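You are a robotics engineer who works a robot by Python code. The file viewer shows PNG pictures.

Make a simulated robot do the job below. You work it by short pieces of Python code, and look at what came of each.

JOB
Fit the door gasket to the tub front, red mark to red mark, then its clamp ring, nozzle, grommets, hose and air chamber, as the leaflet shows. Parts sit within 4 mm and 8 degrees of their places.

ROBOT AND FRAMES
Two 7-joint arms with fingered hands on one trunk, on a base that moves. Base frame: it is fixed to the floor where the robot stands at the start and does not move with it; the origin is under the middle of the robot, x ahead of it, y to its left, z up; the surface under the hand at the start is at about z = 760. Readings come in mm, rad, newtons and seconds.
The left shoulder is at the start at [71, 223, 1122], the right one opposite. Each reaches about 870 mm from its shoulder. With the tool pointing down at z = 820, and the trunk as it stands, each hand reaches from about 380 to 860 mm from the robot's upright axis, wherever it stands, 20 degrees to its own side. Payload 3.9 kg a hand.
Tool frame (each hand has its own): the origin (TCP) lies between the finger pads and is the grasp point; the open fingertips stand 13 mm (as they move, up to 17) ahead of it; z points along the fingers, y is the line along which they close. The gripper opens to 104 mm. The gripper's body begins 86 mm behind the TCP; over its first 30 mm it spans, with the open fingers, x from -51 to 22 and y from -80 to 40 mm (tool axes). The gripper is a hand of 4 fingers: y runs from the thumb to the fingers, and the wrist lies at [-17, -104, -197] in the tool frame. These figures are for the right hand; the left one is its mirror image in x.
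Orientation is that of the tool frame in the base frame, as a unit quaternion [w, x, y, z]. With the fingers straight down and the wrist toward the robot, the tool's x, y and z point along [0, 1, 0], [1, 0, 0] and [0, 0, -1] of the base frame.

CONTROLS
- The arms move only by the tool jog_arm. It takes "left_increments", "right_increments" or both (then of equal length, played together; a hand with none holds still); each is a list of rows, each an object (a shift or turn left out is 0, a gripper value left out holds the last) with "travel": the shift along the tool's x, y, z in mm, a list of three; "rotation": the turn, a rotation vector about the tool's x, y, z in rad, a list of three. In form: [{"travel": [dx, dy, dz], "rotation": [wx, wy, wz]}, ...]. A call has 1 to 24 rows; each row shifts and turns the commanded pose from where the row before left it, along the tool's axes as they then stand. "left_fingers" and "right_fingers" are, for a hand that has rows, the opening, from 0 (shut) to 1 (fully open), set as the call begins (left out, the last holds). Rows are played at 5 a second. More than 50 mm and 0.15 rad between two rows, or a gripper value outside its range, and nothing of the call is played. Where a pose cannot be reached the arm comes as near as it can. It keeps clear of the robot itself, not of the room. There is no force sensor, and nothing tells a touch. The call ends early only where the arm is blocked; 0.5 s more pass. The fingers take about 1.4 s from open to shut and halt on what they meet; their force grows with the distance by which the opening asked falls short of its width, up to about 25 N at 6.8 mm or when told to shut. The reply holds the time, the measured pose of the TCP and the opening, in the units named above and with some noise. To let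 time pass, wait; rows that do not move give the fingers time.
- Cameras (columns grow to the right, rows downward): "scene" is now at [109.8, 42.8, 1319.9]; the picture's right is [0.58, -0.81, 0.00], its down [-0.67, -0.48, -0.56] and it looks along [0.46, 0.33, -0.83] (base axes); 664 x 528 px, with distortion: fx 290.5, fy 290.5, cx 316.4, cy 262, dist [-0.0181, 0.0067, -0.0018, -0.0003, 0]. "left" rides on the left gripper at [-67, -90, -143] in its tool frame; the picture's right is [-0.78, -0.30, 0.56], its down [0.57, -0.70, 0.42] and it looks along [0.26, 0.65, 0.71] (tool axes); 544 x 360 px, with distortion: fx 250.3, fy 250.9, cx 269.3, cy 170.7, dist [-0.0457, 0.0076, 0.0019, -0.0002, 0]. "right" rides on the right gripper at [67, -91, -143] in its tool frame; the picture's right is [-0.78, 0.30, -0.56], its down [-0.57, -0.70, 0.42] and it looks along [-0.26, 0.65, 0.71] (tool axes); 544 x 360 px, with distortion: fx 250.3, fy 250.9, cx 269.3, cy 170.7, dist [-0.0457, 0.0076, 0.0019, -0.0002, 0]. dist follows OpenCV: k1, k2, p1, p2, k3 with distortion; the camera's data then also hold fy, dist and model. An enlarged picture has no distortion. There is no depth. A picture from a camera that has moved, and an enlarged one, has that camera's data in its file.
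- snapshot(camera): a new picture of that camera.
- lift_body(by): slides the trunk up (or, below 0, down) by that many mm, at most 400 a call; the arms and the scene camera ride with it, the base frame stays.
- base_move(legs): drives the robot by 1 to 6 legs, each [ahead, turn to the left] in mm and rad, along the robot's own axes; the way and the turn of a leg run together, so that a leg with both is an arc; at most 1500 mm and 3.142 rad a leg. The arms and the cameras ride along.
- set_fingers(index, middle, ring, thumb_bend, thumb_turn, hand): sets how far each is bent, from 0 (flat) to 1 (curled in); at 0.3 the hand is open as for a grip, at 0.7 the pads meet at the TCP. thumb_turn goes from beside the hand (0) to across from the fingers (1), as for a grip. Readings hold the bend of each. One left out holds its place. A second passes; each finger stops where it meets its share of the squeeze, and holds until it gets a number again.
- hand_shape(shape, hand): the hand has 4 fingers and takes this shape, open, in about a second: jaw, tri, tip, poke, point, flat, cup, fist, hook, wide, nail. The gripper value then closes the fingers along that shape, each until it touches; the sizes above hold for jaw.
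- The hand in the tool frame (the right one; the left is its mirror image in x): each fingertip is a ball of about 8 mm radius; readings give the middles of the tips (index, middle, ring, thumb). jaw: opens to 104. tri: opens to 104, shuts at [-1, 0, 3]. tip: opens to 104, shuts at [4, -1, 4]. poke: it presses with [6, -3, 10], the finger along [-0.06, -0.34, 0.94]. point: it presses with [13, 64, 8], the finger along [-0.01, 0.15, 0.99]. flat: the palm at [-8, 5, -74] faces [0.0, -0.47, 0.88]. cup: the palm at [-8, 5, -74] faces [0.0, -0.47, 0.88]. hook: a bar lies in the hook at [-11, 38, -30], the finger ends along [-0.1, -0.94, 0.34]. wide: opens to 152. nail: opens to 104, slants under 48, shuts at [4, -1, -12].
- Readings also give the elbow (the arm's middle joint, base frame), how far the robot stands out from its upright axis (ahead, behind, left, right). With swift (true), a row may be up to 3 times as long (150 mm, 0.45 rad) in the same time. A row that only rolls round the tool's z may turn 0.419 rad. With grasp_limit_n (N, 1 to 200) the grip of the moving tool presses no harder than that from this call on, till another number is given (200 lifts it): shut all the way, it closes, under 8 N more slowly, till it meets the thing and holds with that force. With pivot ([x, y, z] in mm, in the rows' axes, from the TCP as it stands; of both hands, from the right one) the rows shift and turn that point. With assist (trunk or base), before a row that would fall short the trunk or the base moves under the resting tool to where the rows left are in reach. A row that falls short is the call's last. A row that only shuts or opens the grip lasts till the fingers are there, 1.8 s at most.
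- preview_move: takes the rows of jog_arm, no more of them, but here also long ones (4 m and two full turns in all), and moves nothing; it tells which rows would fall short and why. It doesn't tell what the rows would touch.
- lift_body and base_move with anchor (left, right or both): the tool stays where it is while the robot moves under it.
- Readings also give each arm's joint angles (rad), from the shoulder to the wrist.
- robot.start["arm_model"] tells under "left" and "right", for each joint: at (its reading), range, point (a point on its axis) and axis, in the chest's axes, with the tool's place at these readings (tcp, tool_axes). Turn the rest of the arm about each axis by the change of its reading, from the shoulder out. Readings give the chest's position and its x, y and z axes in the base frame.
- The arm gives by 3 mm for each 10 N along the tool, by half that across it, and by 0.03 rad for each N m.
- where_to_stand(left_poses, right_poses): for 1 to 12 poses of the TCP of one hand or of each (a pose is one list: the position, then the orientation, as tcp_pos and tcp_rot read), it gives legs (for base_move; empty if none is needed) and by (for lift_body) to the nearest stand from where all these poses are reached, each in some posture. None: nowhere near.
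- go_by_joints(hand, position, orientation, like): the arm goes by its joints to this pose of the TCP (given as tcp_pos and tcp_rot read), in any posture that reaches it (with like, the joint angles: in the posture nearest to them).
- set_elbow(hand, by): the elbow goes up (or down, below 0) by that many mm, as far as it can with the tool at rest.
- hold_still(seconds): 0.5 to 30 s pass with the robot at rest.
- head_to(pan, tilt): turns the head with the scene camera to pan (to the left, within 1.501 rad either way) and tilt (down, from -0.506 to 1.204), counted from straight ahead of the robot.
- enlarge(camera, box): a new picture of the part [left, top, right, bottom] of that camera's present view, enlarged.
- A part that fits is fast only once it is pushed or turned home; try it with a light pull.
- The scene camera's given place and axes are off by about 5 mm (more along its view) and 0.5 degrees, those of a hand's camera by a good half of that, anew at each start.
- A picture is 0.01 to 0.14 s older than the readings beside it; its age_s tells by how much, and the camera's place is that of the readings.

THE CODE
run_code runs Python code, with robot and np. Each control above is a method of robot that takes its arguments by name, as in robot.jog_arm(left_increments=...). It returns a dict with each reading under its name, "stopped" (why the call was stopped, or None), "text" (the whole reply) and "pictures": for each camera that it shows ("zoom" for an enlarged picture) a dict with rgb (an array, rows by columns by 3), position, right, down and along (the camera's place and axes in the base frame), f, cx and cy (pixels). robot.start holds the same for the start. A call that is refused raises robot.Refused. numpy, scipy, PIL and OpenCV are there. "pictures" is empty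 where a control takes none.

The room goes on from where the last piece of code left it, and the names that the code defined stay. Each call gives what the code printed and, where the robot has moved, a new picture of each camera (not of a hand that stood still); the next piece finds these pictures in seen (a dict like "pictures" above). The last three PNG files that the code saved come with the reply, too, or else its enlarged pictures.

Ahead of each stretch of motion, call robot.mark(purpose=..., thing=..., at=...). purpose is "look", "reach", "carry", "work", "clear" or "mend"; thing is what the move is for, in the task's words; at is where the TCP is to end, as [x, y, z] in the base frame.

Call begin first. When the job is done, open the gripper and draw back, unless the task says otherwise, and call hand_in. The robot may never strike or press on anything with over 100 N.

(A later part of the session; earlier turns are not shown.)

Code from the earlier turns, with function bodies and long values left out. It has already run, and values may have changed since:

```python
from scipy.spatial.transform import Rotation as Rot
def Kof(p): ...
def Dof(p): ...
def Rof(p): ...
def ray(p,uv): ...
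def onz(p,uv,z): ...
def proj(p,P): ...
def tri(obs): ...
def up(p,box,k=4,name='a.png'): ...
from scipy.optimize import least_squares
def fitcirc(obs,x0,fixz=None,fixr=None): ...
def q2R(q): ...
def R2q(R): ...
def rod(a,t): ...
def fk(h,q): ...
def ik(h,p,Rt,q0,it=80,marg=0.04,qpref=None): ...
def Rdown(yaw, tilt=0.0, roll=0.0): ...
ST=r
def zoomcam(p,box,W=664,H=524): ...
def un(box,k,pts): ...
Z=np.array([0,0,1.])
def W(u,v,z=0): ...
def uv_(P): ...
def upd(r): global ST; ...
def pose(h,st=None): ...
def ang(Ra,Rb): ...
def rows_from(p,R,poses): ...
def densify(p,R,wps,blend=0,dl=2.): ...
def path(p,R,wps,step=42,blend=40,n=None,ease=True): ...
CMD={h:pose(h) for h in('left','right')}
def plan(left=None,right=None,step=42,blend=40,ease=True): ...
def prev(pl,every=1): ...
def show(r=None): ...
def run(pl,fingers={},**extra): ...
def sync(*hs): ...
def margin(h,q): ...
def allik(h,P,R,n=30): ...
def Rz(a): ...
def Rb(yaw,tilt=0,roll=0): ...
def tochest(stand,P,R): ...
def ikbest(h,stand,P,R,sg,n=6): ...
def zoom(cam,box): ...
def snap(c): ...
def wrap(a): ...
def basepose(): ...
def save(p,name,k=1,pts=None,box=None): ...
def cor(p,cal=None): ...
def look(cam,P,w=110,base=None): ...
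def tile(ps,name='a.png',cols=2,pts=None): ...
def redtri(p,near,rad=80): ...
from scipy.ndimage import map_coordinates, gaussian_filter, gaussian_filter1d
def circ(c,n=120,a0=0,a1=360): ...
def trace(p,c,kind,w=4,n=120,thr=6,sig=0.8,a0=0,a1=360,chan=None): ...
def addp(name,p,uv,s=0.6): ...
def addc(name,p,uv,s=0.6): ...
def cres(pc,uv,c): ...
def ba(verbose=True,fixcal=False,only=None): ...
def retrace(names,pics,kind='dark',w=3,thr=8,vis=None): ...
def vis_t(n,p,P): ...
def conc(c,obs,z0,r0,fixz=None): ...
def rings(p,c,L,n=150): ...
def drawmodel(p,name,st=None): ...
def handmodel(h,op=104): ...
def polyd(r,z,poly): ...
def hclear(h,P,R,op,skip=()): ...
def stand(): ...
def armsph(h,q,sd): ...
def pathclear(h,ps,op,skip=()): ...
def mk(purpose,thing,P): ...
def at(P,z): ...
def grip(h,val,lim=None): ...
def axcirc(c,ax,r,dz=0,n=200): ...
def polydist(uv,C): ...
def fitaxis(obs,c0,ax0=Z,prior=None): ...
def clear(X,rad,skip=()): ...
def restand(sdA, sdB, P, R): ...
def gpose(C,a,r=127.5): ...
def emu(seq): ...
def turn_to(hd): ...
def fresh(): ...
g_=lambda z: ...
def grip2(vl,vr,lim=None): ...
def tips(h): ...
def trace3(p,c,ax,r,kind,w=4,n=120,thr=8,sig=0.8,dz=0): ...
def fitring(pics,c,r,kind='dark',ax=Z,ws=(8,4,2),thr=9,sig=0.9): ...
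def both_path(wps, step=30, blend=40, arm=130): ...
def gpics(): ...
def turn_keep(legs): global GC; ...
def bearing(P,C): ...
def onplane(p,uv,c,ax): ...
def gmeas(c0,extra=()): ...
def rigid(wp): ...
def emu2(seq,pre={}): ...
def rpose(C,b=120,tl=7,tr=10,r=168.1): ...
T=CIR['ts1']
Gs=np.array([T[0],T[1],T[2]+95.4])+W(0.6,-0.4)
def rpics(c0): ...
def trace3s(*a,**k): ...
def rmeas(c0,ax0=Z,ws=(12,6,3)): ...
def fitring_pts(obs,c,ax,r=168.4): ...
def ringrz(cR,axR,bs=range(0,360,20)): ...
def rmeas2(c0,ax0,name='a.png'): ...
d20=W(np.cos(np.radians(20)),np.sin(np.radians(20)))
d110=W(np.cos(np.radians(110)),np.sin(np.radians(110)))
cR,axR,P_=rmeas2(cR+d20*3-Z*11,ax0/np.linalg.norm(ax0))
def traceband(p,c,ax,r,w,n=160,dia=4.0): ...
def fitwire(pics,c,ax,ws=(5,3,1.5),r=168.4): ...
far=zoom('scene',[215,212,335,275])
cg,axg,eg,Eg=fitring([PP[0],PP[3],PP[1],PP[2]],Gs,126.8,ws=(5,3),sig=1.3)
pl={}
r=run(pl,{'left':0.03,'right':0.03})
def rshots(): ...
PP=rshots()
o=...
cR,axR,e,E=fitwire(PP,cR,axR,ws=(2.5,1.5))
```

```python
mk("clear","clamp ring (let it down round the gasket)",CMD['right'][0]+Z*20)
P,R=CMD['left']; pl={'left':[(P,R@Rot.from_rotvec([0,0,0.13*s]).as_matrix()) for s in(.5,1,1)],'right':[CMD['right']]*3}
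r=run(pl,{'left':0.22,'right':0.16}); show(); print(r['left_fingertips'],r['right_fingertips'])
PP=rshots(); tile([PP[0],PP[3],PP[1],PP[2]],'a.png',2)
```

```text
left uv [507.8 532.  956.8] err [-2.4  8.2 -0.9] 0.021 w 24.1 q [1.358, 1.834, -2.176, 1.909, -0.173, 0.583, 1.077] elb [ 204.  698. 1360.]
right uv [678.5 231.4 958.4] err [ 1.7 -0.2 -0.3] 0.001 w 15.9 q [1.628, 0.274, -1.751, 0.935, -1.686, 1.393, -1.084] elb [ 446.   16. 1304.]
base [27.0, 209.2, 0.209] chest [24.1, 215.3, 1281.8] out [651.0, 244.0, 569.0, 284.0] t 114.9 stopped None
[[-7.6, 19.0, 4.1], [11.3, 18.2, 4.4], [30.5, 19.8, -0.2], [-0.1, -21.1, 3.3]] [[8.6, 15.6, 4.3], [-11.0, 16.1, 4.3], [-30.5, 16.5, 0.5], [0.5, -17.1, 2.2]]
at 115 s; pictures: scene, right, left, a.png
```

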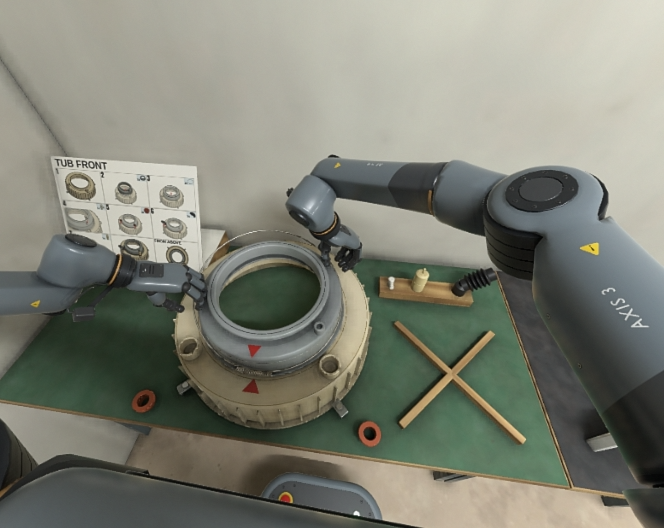

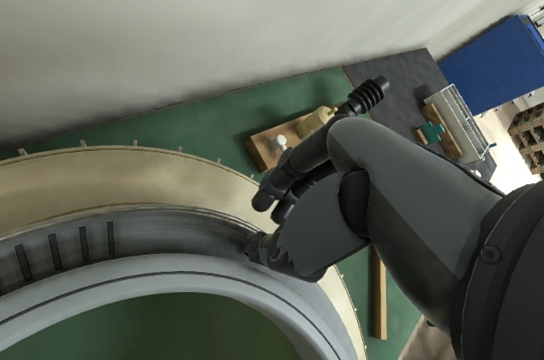

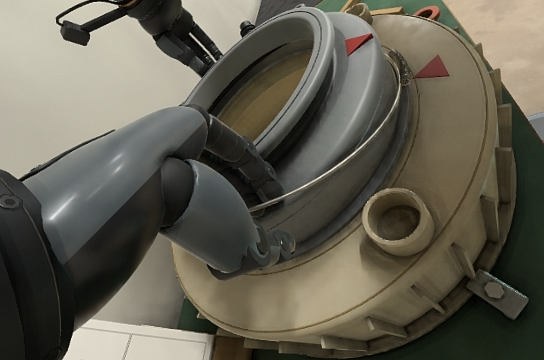

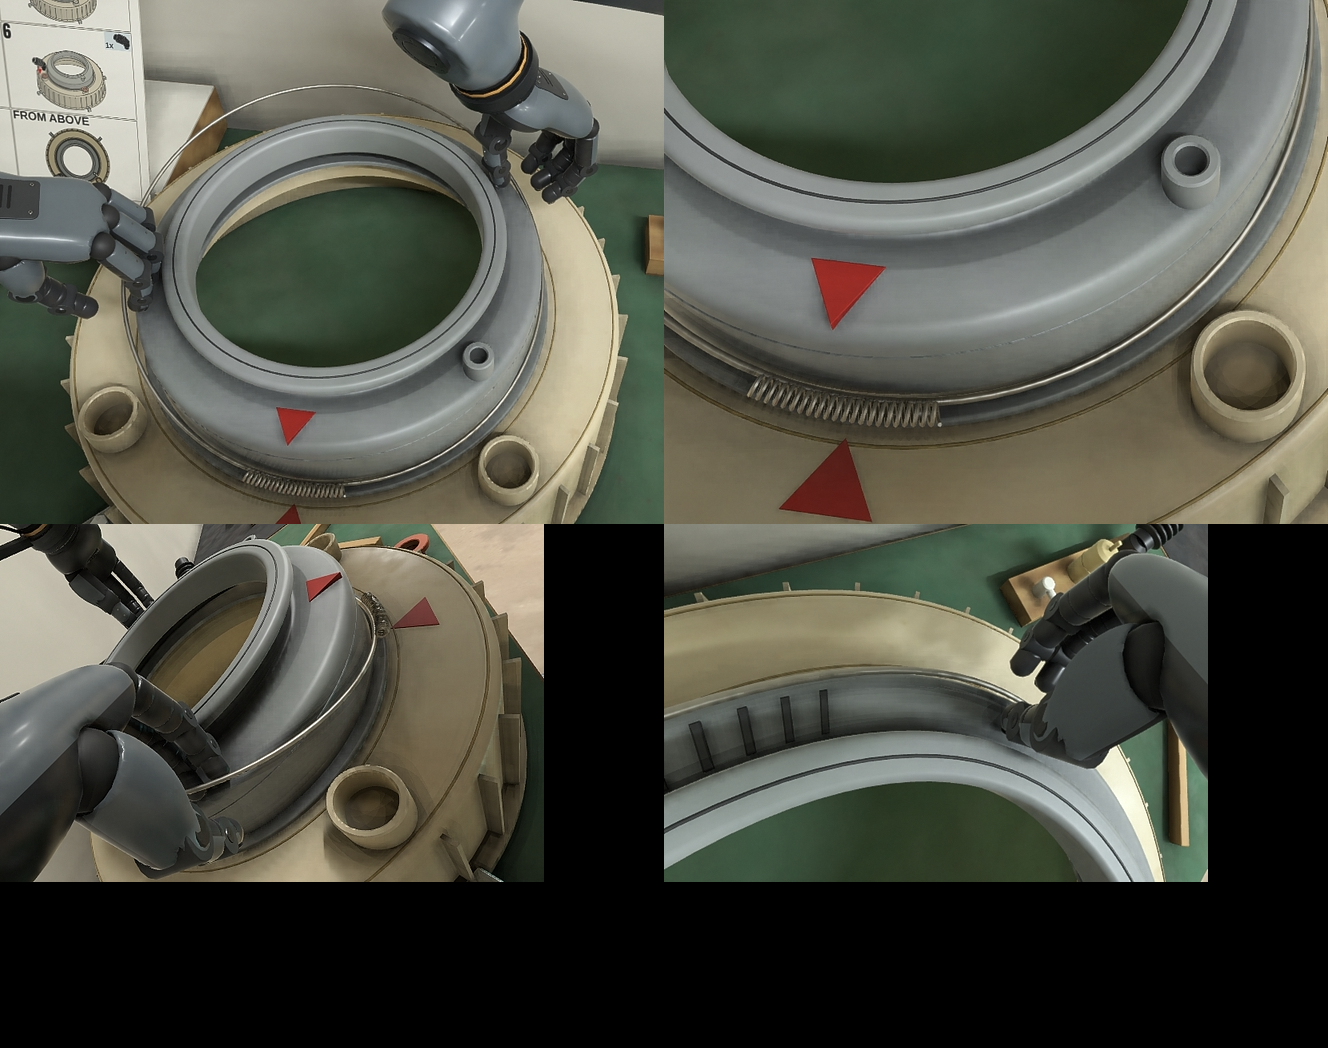

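```python
mk("mend","clamp ring (take the left fingers' load off the gasket lip)",pose('left')[0])
P,R=CMD['left']; dl=W(np.cos(np.radians(112)),np.sin(np.radians(112)))
r=run({'left':[(P+dl*5,R),(P+dl*9,R)]}); show(); print(r['left_fingertips'])
PP=rshots()
o=[(PP[0],[(175,145),(240,102),(330,86),(420,101),(538,330),(490,415),(400,476),(350,484),(230,466),(165,412),(127,340)]),(PP[1],np.array([(200,787),(280,757),(340,715),(372,660)])-[0,524])]
cR,axR,e=fitring_pts(o,cR-Z*15,axR); print(e)
cR,axR,e,E=fitwire(PP,cR,axR,ws=(3,1.5)); print('ring rel',(uv_(cR)-uv_(at(Gs,T[2]))).round(1),uv_(axR),e,np.degrees(np.arccos(axR[2])).round(1)); print(ringrz(cR,axR))
for h in('left','right'):
    X=tips(h); print(h,'r',np.hypot(*(X[:,:2]-Gs[:2]).T).round(1),'z',(X[:,2]-T[2]).round(1),[bearing(x,Gs).round() for x in X])
tile([PP[0],zoom('scene',[225,345,290,395]),PP[1],zoom('left',[360,30,450,100])],'a.png',2,[E[0],None,E[1],None])
```

```text
left uv [506.4 534.5 957.2] err [ 0.9  2.9 -0.5] 0.012 w 25.4 q [1.354, 1.841, -2.175, 1.901, -0.185, 0.604, 1.077] elb [ 202.  701. 1358.]
right uv [679.3 230.8 957.6] err [ 2.6 -0.6 -1.1] 0.003 w 15.9 q [1.63, 0.272, -1.751, 0.935, -1.684, 1.395, -1.082] elb [ 446.   17. 1303.]
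base [27.1, 209.2, 0.207] chest [25.3, 213.9, 1281.6] out [651.0, 244.0, 570.0, 286.0] t 115.8 stopped None
[[-9.3, 21.2, 4.4], [10.9, 23.6, 4.9], [31.2, 20.8, 0.9], [-0.1, -21.1, 3.3]]
0.9865938247865443
ring rel [-9.  -2.6 60.1] [-0.316 -0.208  0.925] 0.56 22.3
[(0, 150.2, 115.0), (20, 147.2, 122.4), (40, 147.4, 123.7), (60, 151.0, 118.9), (80, 157.1, 107.9), (100, 164.3, 90.6), (120, 170.1, 68.0), (140, 172.6, 43.7), (160, 171.4, 21.8), (180, 168.4, 6.1), (200, 165.7, -2.3), (220, 164.6, -3.2), (240, 165.2, 3.2), (260, 166.7, 16.9), (280, 167.5, 36.6), (300, 165.9, 60.0), (320, 161.5, 82.9), (340, 155.5, 101.9)]
left r [161.  158.3 163.8 202.7] z [77.4 77.9 82.2 73.6] [np.float64(118.0), np.float64(110.0), np.float64(103.0), np.float64(114.0)]
right r [184.6 183.4 184.9 152. ] z [73.1 72.6 75.8 80.7] [np.float64(-52.0), np.float64(-58.0), np.float64(-64.0), np.float64(-54.0)]
at 116 s; pictures: scene, left, a.png
```

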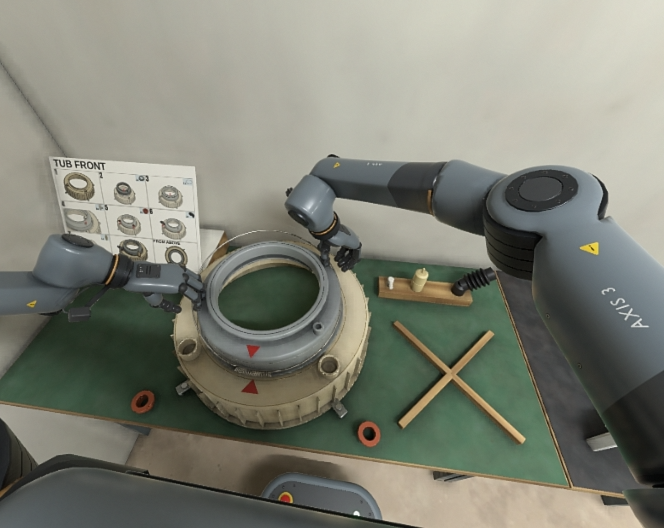

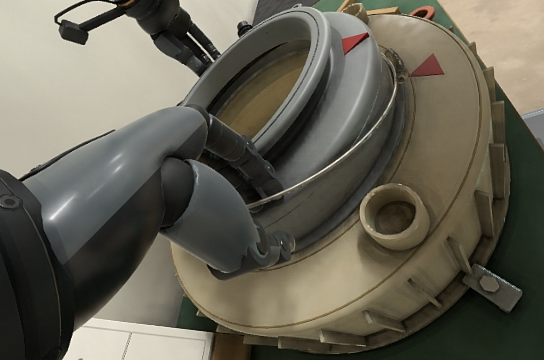

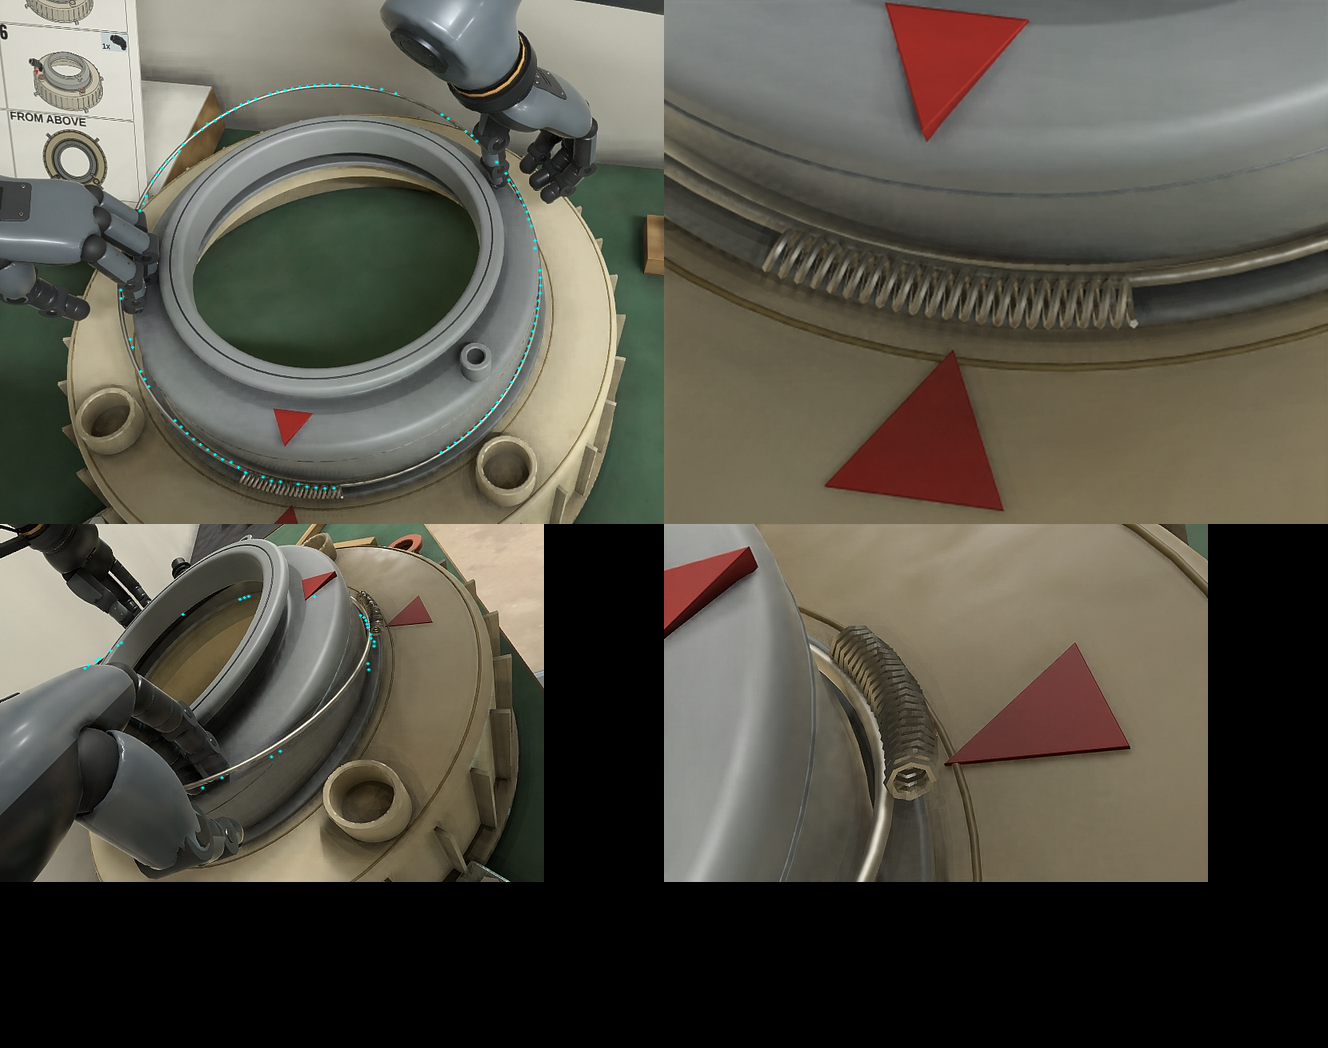

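```python
cR,axR,e=fitring_pts(o,cR,axR); print(ringrz(cR,axR))
P,R=CMD['left']; Pm,Rm=pose('left'); piv=np.array([10,21,4.]); Pp=P+R@piv+(Pm-P)*0.7
ps=[]
for tl,inn,up_ in((6,-1,0),(13,0,0),(20,2,0.5),(26,5,1),(28,9,1),(28,12,1)):
    Rn=R@rod([1,0,0],-np.radians(tl)); ps.append((Pp-dl*inn+Z*up_-Rn@piv,Rn))
pl={'left':ps}; t=prev(pl); print(t,[round(hclear('left',P_,R_,25)) for P_,R_ in ps], round(hclear('left',Pm,Rm,25)))
if t.startswith('every'):
    mk("mend","clamp ring (slip the left fingertips from under the wire)",ps[-1][0])
    r=run(pl); show()
    PP=rshots(); tile([PP[0],PP[3],PP[1],PP[2]],'a.png',2)
    X=tips('left'); print('r',np.hypot(*(X[:,:2]-Gs[:2]).T).round(1),'z',(X[:,2]-T[2]).round(1))
```

```text
[(0, 145.8, 122.6), (20, 142.8, 129.1), (40, 143.5, 129.5), (60, 148.0, 123.6), (80, 155.7, 110.6), (100, 164.1, 91.0), (120, 170.7, 65.2), (140, 172.9, 38.0), (160, 170.9, 14.7), (180, 167.2, -1.4), (200, 164.4, -9.1), (220, 163.5, -8.8), (240, 164.7, -0.4), (260, 166.8, 15.8), (280, 167.7, 38.2), (300, 165.3, 64.7), (320, 159.4, 89.5), (340, 152.0, 109.4)]
every row is in reach
left fingertips at the last pose, as now bent (base frame): [[385.0, 601.0, 956.0], [403.0, 611.0, 957.0], [417.0, 626.0, 960.0], [373.0, 635.0, 933.0]] [10, 10, 10, 10, 8, 5] 10
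left uv [512.  520.4 947.3] err [ 0.6 -0.6 -0.9] 0.006 w 23.8 q [1.087, 1.684, -2.131, 1.775, 0.504, 1.009, 0.41] elb [ 231.  699. 1325.]
right uv [679.4 231.  957.3] err [ 2.6 -0.4 -1.4] 0.003 w 15.9 q [1.628, 0.272, -1.751, 0.934, -1.684, 1.395, -1.084] elb [ 449.   18. 1303.]
base [27.0, 209.2, 0.209] chest [24.9, 212.4, 1283.1] out [652.0, 244.0, 575.0, 286.0] t 117.5 stopped None
r [149.8 150.6 154.  182.4] z [77.1 77.2 81.7 54.8]
at 117 s; pictures: scene, left, a.png
```

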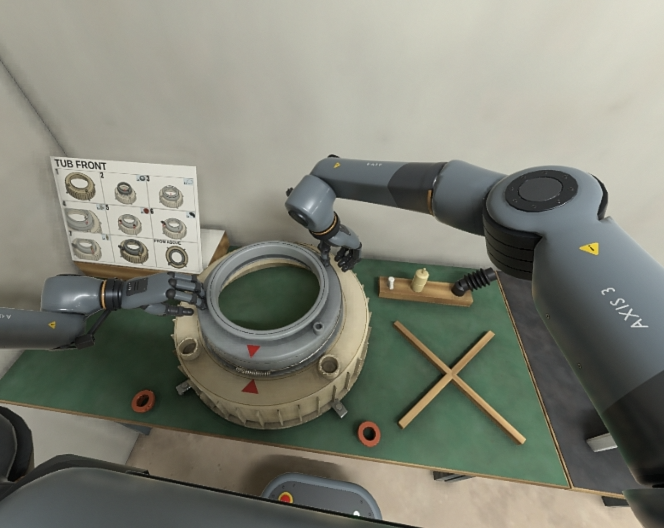

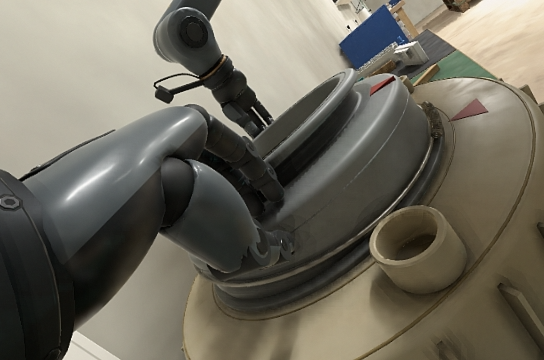

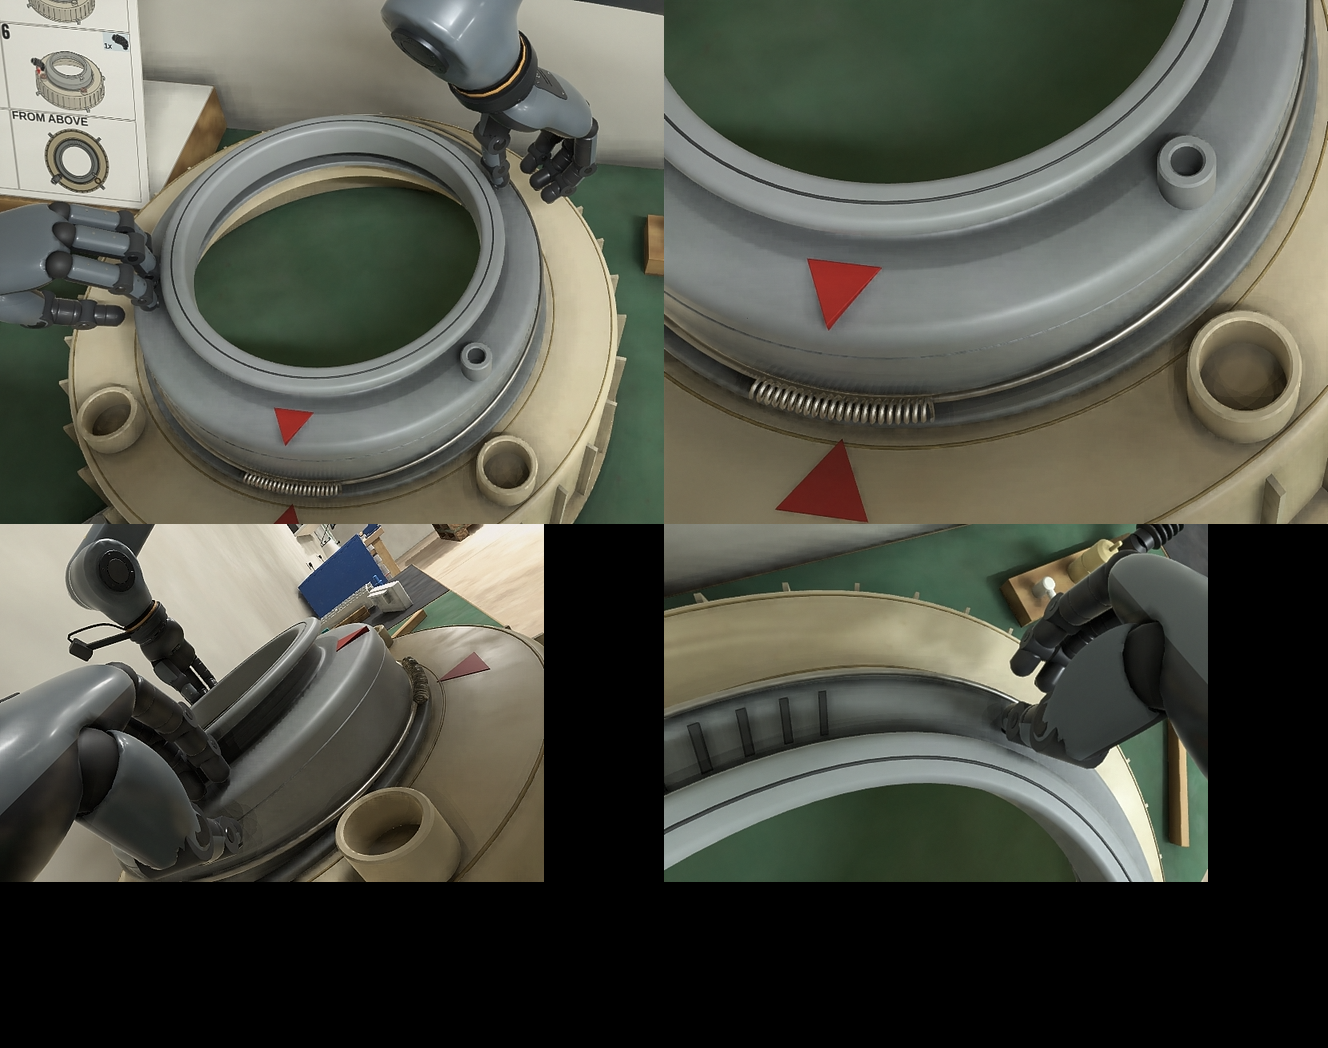

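```python
u1=zoom('right',[130,185,290,290]); u2=zoom('right',[0,185,160,290]); u3=zoom('scene',[290,240,360,330]); u4=zoom('left',[190,170,400,320]); u5=zoom('right',[290,240,420,360]); u6=zoom('scene',[185,310,265,385])
tile([u1,u2,u4,u5],'a.png'); tile([u3,u6],'b.png')
```

```text
at 117 s; pictures: a.png, b.png
```

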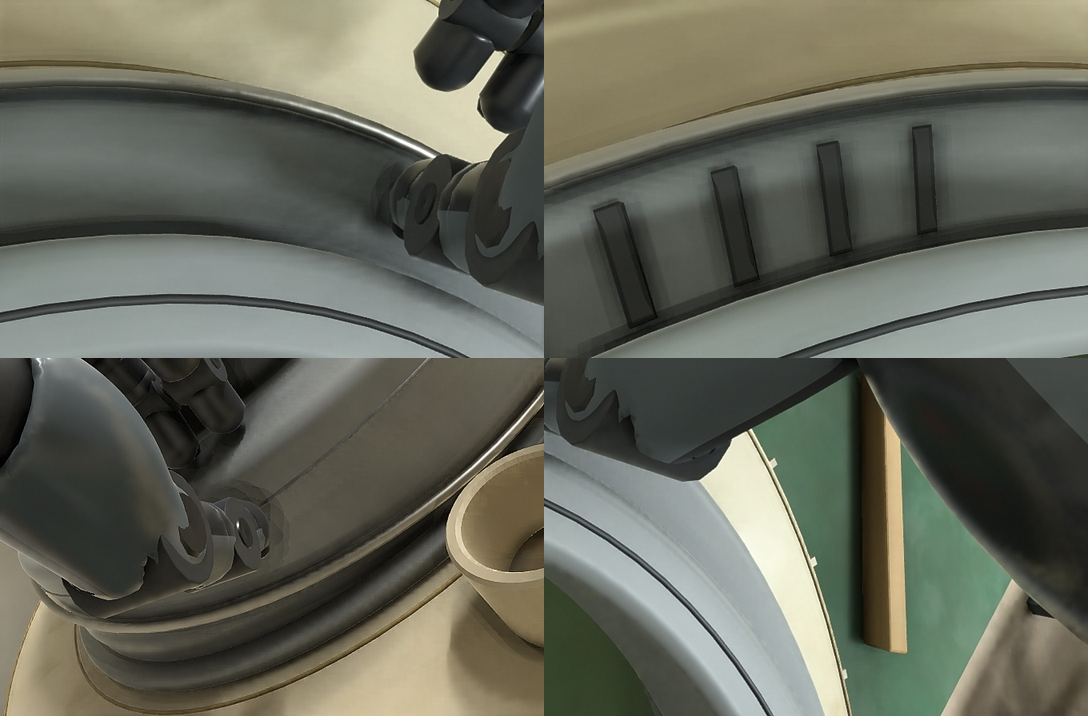

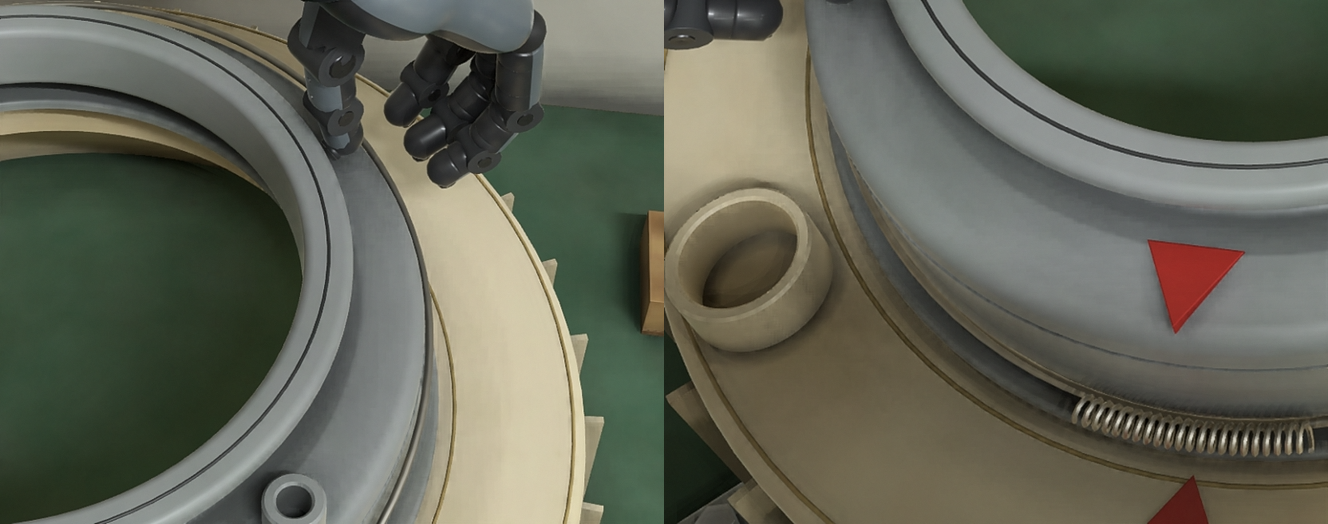

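```python
o=[(u1,[(10,77),(120,77),(240,90),(330,116),(420,153)]),(u2,np.array([(560,174),(680,128),(820,97),(960,80),(1070,77)])-[544,0]),(u4,np.array([(60,618),(130,627),(220,608),(330,560),(440,492),(535,400)])-[0,358]),(u3,[(200,25),(290,78),(375,155),(415,240),(432,330),(420,420),(385,515)]),(PP[3],np.array([(950,398),(1050,372),(1150,317),(1230,240),(1290,140)])-[664,0]),(u6,np.array([(880,240),(960,325),(1060,389)])-[664,0])]
cR,axR,e=fitring_pts(o,at(Gs,T[2]+40),np.array([-0.15,-0.02,0.99])); print(e,'ring rel',(uv_(cR)-uv_(at(Gs,T[2]))).round(1),uv_(axR),np.degrees(np.arccos(axR[2])).round(1)); print(ringrz(cR,axR))
for p,uv in o: print((polydist(uv,proj(cor(p),axcirc(cR,axR,168.4,0,360)))*400/p['f']).round(1))
# flange top profile from the low left view
print('flange outer',conc(Gs,[(u4,np.array([(85,660),(160,686),(260,668),(360,617)])-[0,358]),(PP[3],np.array([(850,422),(960,425),(1080,398),(1200,320)])-[664,0])],880,175),T[2])
tile([u4,u1],'a.png',2,[np.vstack([proj(cor(p),circ([Gs[0],Gs[1],T[2]+z,r_],300)) for r_,z in((175,1),(165,10),(165,48))]) for p in(u4,u1)])
```

```text
1.073937086704375 ring rel [-0.4  0.2 36.5] [-0.158  0.023  0.987] 9.2
[(0, 165.8, 63.1), (20, 166.4, 60.3), (40, 167.2, 54.6), (60, 168.1, 46.7), (80, 168.5, 37.3), (100, 168.5, 28.0), (120, 168.0, 19.6), (140, 167.3, 13.5), (160, 166.8, 10.1), (180, 166.7, 9.8), (200, 167.1, 12.8), (220, 167.6, 18.5), (240, 168.1, 26.5), (260, 168.3, 35.9), (280, 167.9, 45.1), (300, 167.1, 53.3), (320, 166.3, 59.5), (340, 165.8, 62.9)]
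[ 0.1  0.2 -0.6  0.3 -0.7]
[ 1.8 -2.3 -1.3 -0.   0.4]
[-2.8 -0.8  0.6  1.2 -0.8  0.3]
[-1.   0.3 -1.3 -0.9 -1.1 -0.2 -0.1]
[-1.4 -1.3 -1.2 -1.  -1.4]
[-2.9 -2.3 -2.5]
flange outer (array([883.3, 175.7]), np.float64(1.68)) 877.7388340988755
at 117 s; pictures: a.png
```

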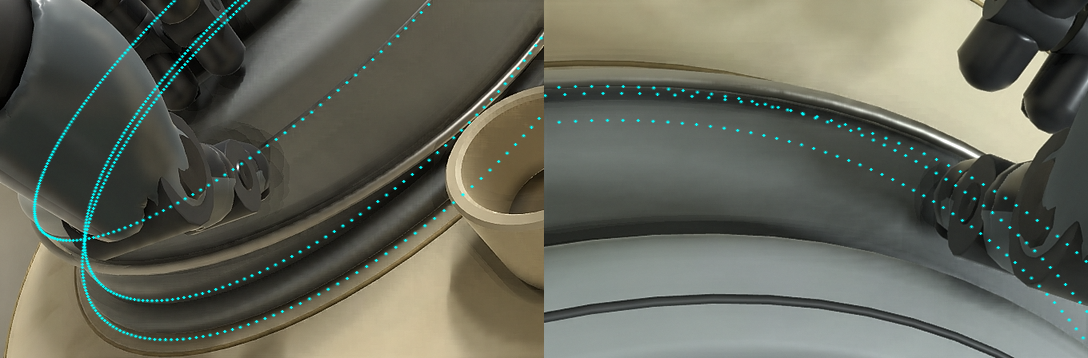

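```python
def dirb(b): return W(np.cos(np.radians(b)),np.sin(np.radians(b)))
def presspose(h,b,r_,z,tl=18):
    if h=='right': R=Rb(b,-tl); tip=np.array([0.3,59.3,3.5])
    else: R=Rb(b-180,tl+2); tip=np.array([-0.1,-59.6,1.0])
    return at(Gs,T[2]+z)+dirb(b)*r_-R@tip,R
for h,b in(('right',345),('left',114)):
    print(h,[round(hclear(h,*presspose(h,b,173,z),104),1) for z in(80,50,30,18)])
CMD['left']=(CMD['left'][0],CMD['left'][1])
P,R=CMD['left']; Pr,Rr=CMD['right']
pl1=plan(left=[(P+dl*10+Z*20,R),(P+dl*10+Z*55,R)],right=[(Pr+Z*45+dirb(305)*3,Rr)],blend=10)
sv=dict(CMD)
for h in CMD: CMD[h]=pl1[h][-1]
pl2=plan(left=[presspose('left',114,176,135),presspose('left',114,175,92)],right=[presspose('right',335,174,122),presspose('right',345,172.5,110),presspose('right',345,172.5,84)],blend=20,step=30)
print([pathclear(h,pl2[h],104) for h in pl2]); CMD.update(sv)
t=prev({h:pl1[h]+pl2[h] for h in pl1}); print(len(pl1['left']),len(pl2['left']),t)
if t.startswith('every'):
    mk("reach","clamp ring (to press it down)",pl2['right'][-1][0])
    r=run(pl1); r=run(pl2,{'left':1,'right':1}); show()
    for h in('left','right'):
        X=tips(h); print(h,'r',np.hypot(*(X[:,:2]-Gs[:2]).T).round(1),'z',(X[:,2]-T[2]).round(1),[bearing(x,Gs).round() for x in X])
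    u1=zoom('right',[150,100,390,260]); u4=zoom('left',[200,200,440,360])
    tile([u1,u4],'a.png',2,[proj(cor(p),axcirc(cR,axR,168.4,0,300)) for p in(u1,u4)])
```

```text
right [np.float64(16.2), np.float64(-0.8), np.float64(-0.8), np.float64(-0.8)]
left [np.float64(14.4), np.float64(-2.0), np.float64(-2.0), np.float64(-2.0)]
[np.float64(25.8), np.float64(19.2)]
3 11 every row is in reach
left fingertips at the last pose, as now bent (base frame): [[417.0, 564.0, 994.0], [431.0, 577.0, 994.0], [447.0, 589.0, 997.0], [401.0, 599.0, 981.0]]
right fingertips at the last pose, as now bent (base frame): [[616.0, 492.0, 974.0], [615.0, 473.0, 974.0], [615.0, 453.0, 977.0], [584.0, 485.0, 985.0]]
left uv [534.4 476.6 991.1] err [ 2.1 -0.2  0. ] 0.004 w 103.1 q [1.215, 1.794, -1.993, 1.955, 0.108, 0.639, 0.92] elb [ 214.  699. 1353.]
right uv [695.7 332.7 983. ] err [ 2.8 -4.4 -0.4] 0.007 w 102.7 q [1.606, 0.045, -1.6, 0.543, -1.606, 1.199, -2.04] elb [ 435.   77. 1279.]
base [27.1, 209.2, 0.209] chest [25.5, 211.6, 1282.0] out [703.0, 244.0, 568.0, 297.0] t 121.3 stopped None
left r [ 62.6  61.5  71.3 174.9] z [130.6 130.2 134.1  91.7] [np.float64(124.0), np.float64(102.0), np.float64(83.0), np.float64(113.0)]
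right r [171.2 177.3 181.5  62.9] z [ 84.7  83.3  87.1 122.3] [np.float64(-12.0), np.float64(-20.0), np.float64(-27.0), np.float64(-19.0)]
at 121 s; pictures: scene, right, left, a.png
```

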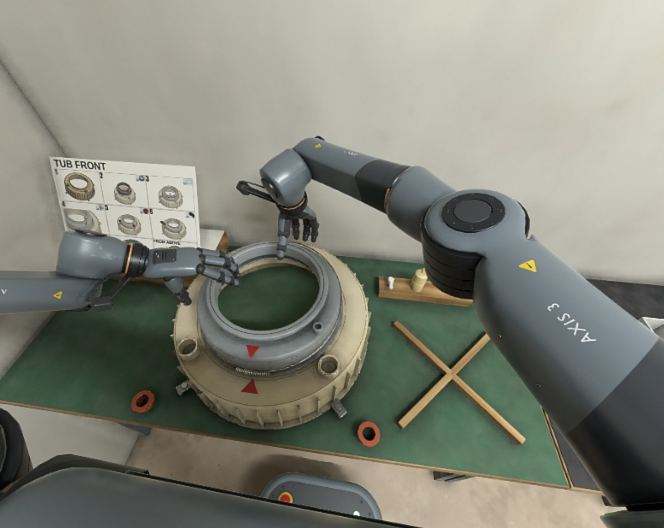

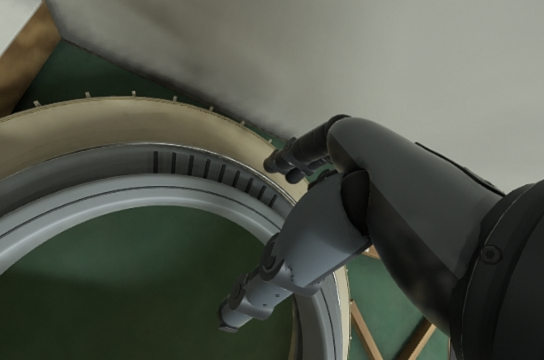

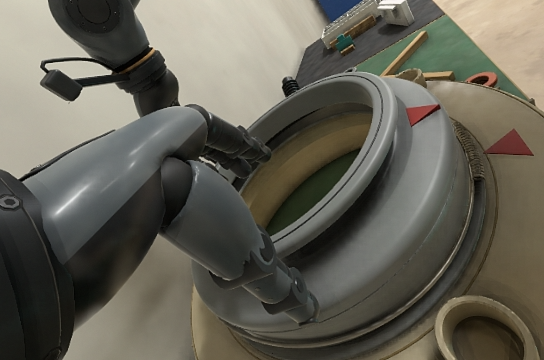

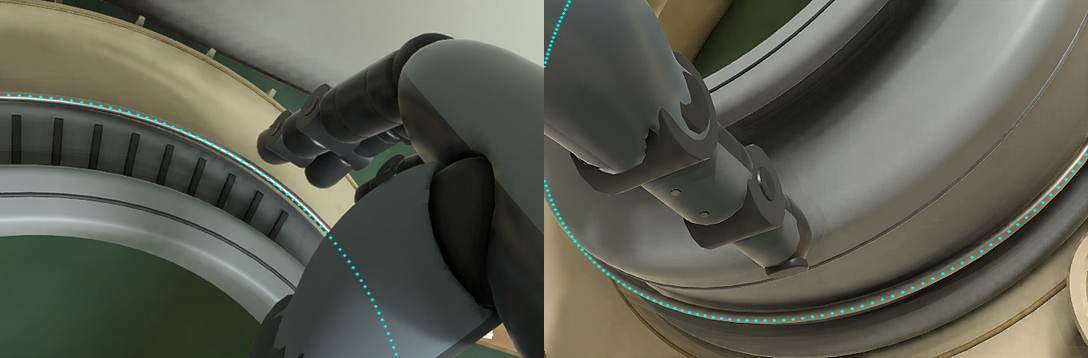

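```python
def tiprz(h):
    X=tips(h); return np.hypot(*(X[:,:2]-Gs[:2]).T),X[:,2]-T[2]
print(ST['right_fingertips'])
mk("work","clamp ring (press the far side down the gasket wall)",presspose('right',345,172.5,50)[0])
P,R=CMD['right']; r=run({'right':[(P-Z*4,R),(P-Z*7,R)]}); rr,zz=tiprz('right'); print(rr,zz,ST['right_fingertips']); show()
dr=172.4-min(rr[:2]); print('dr',dr)
P,R=CMD['right']; o_=dirb(345)*np.clip(dr,-3,3)
r=run({'right':[(P+o_-Z*dz,R) for dz in(2,6,10,14,18,22)]}); rr,zz=tiprz('right'); print(rr,zz,ST['right_fingertips']); show()
u1=zoom('right',[100,100,390,290]); u4=zoom('left',[200,130,530,360]); u3=zoom('scene',[175,235,360,400])
tile([u1,u4,u3],'a.png',2)
```

```text
[[12.4, 54.8, 3.9], [-11.1, 60.5, 3.4], [-35.0, 59.7, -0.5], [0.0, -59.9, 1.5]]
[172.04  177.863 181.712  63.465] [ 77.491  76.096  79.941 115.128] [[12.4, 54.8, 3.9], [-11.1, 60.5, 3.4], [-35.0, 59.7, -0.5], [0.0, -59.9, 1.5]]
left uv [534.2 476.7 991.2] err [ 1.9 -0.1  0.1] 0.004 w 103.1 q [1.215, 1.794, -1.993, 1.957, 0.106, 0.639, 0.92] elb [ 211.  698. 1352.]
right uv [696.9 334.5 975.8] err [ 3.6 -2.4 -0.6] 0.005 w 102.7 q [1.595, 0.035, -1.606, 0.527, -1.609, 1.189, -2.042] elb [ 433.   80. 1277.]
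base [27.0, 209.2, 0.209] chest [25.3, 211.9, 1282.0] out [703.0, 244.0, 568.0, 297.0] t 122.2 stopped None
dr 0.3602719480034011
[175.285 178.734 182.587  64.111] [57.406 55.193 58.975 93.597] [[11.8, 56.9, 2.4], [-11.1, 60.5, 3.4], [-35.0, 59.7, -0.5], [0.0, -59.9, 1.5]]
left uv [534.3 476.7 991.2] err [ 2.  -0.1  0.1] 0.004 w 103.1 q [1.215, 1.794, -1.993, 1.957, 0.106, 0.639, 0.92] elb [ 215.  698. 1350.]
right uv [697.5 333.8 954.6] err [ 3.9 -3.   0.2] 0.01 w 103.1 q [1.56, -0.007, -1.616, 0.469, -1.62, 1.157, -2.056] elb [ 428.   85. 1263.]
base [27.1, 209.2, 0.209] chest [25.4, 211.9, 1282.0] out [703.0, 244.0, 568.0, 298.0] t 123.9 stopped None
at 124 s; pictures: scene, right, a.png
```

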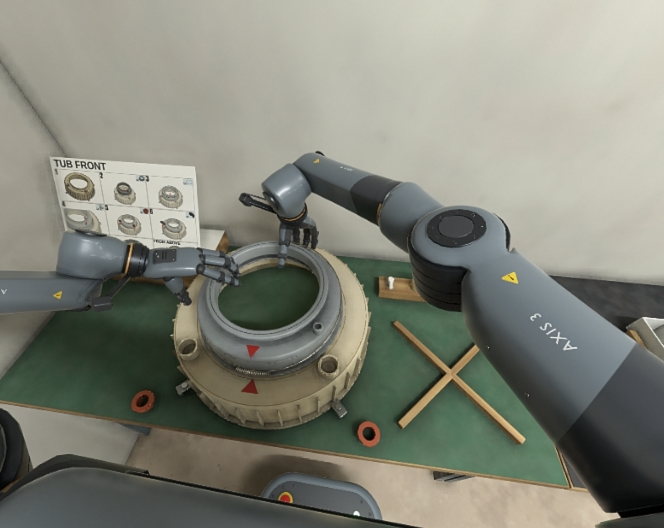

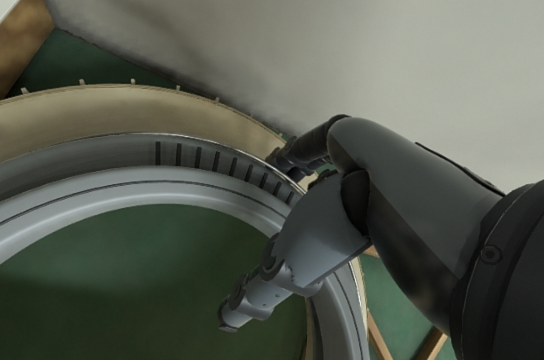

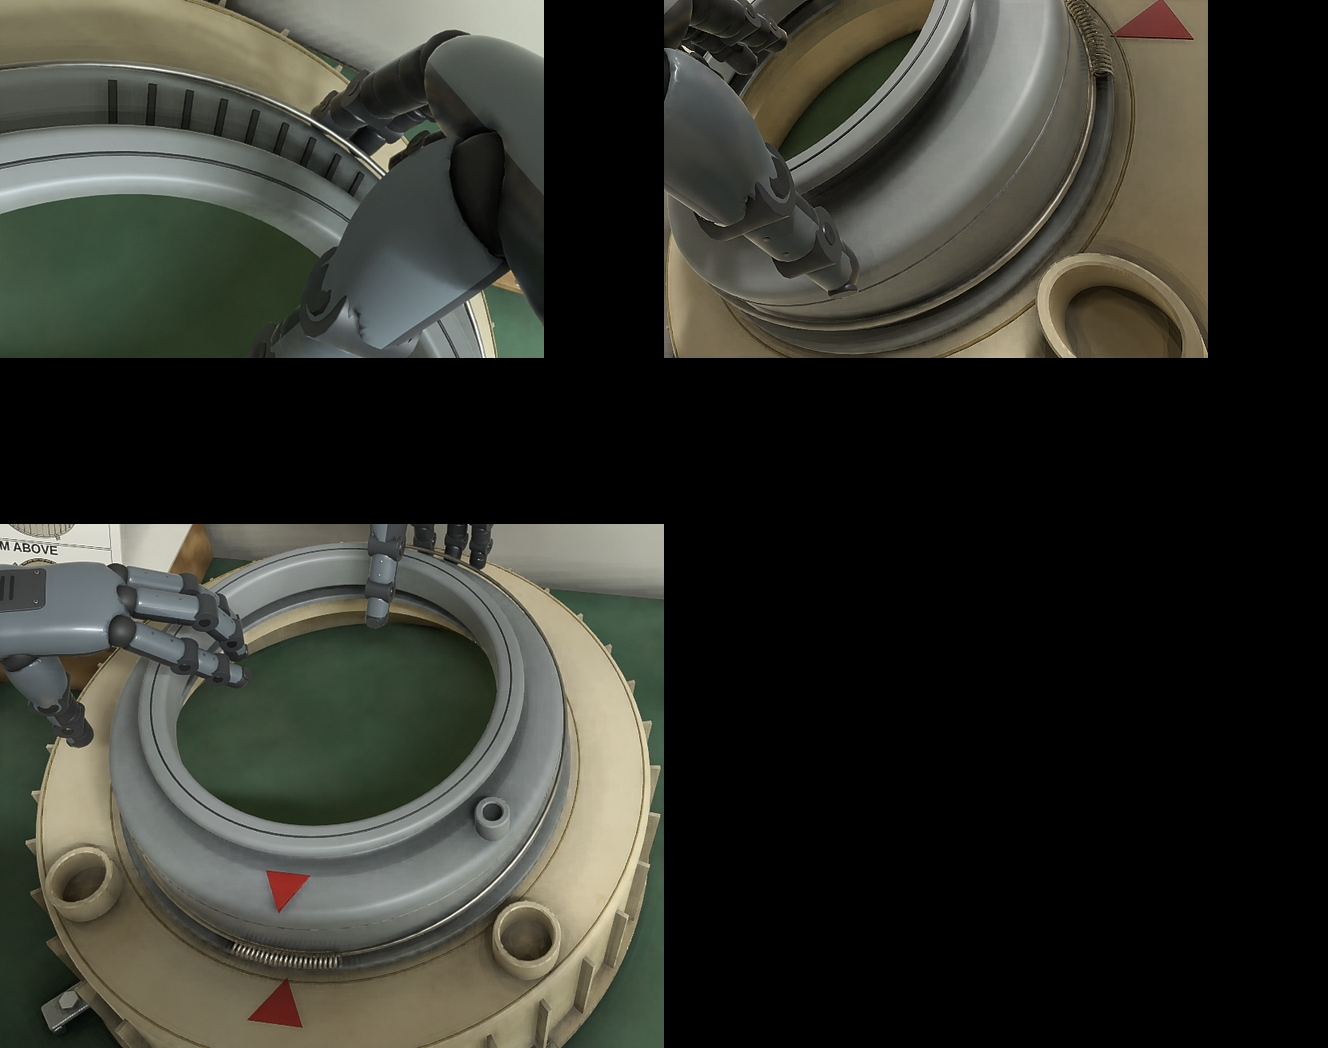

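```python
v1=zoom('right',[180,115,310,200]); v2=zoom('right',[60,105,190,190]); v3=zoom('scene',[265,228,325,275]); v4=zoom('left',[380,190,490,320]); v5=zoom('scene',[270,335,335,385])
cR2,axR2,e,E=fitwire([u1,u4,v1,v2,v3,v4,v5,PP[1]],cR+Z*1.5,axR,ws=(2.5,1.5)); print('ring rel',(uv_(cR2)-uv_(at(Gs,T[2]))).round(1),uv_(axR2),e,np.degrees(np.arccos(axR2[2])).round(1)); print(ringrz(cR2,axR2))
tile([v1,v2,v3,v5,v4],'a.png',2,[E[2],E[3],E[4],E[6],E[5]])
```

```text
ring rel [-1.9  0.6 38.4] [-0.156  0.014  0.988] 0.54 9.0
[(0, 164.5, 64.6), (20, 165.1, 62.4), (40, 166.3, 57.2), (60, 167.6, 49.8), (80, 168.7, 41.0), (100, 169.2, 31.6), (120, 169.2, 23.3), (140, 168.8, 16.7), (160, 168.4, 12.9), (180, 168.2, 12.2), (200, 168.3, 14.7), (220, 168.4, 20.0), (240, 168.4, 27.5), (260, 168.1, 36.6), (280, 167.3, 45.7), (300, 166.2, 53.9), (320, 165.1, 60.2), (340, 164.5, 63.9)]
at 124 s; pictures: a.png
```

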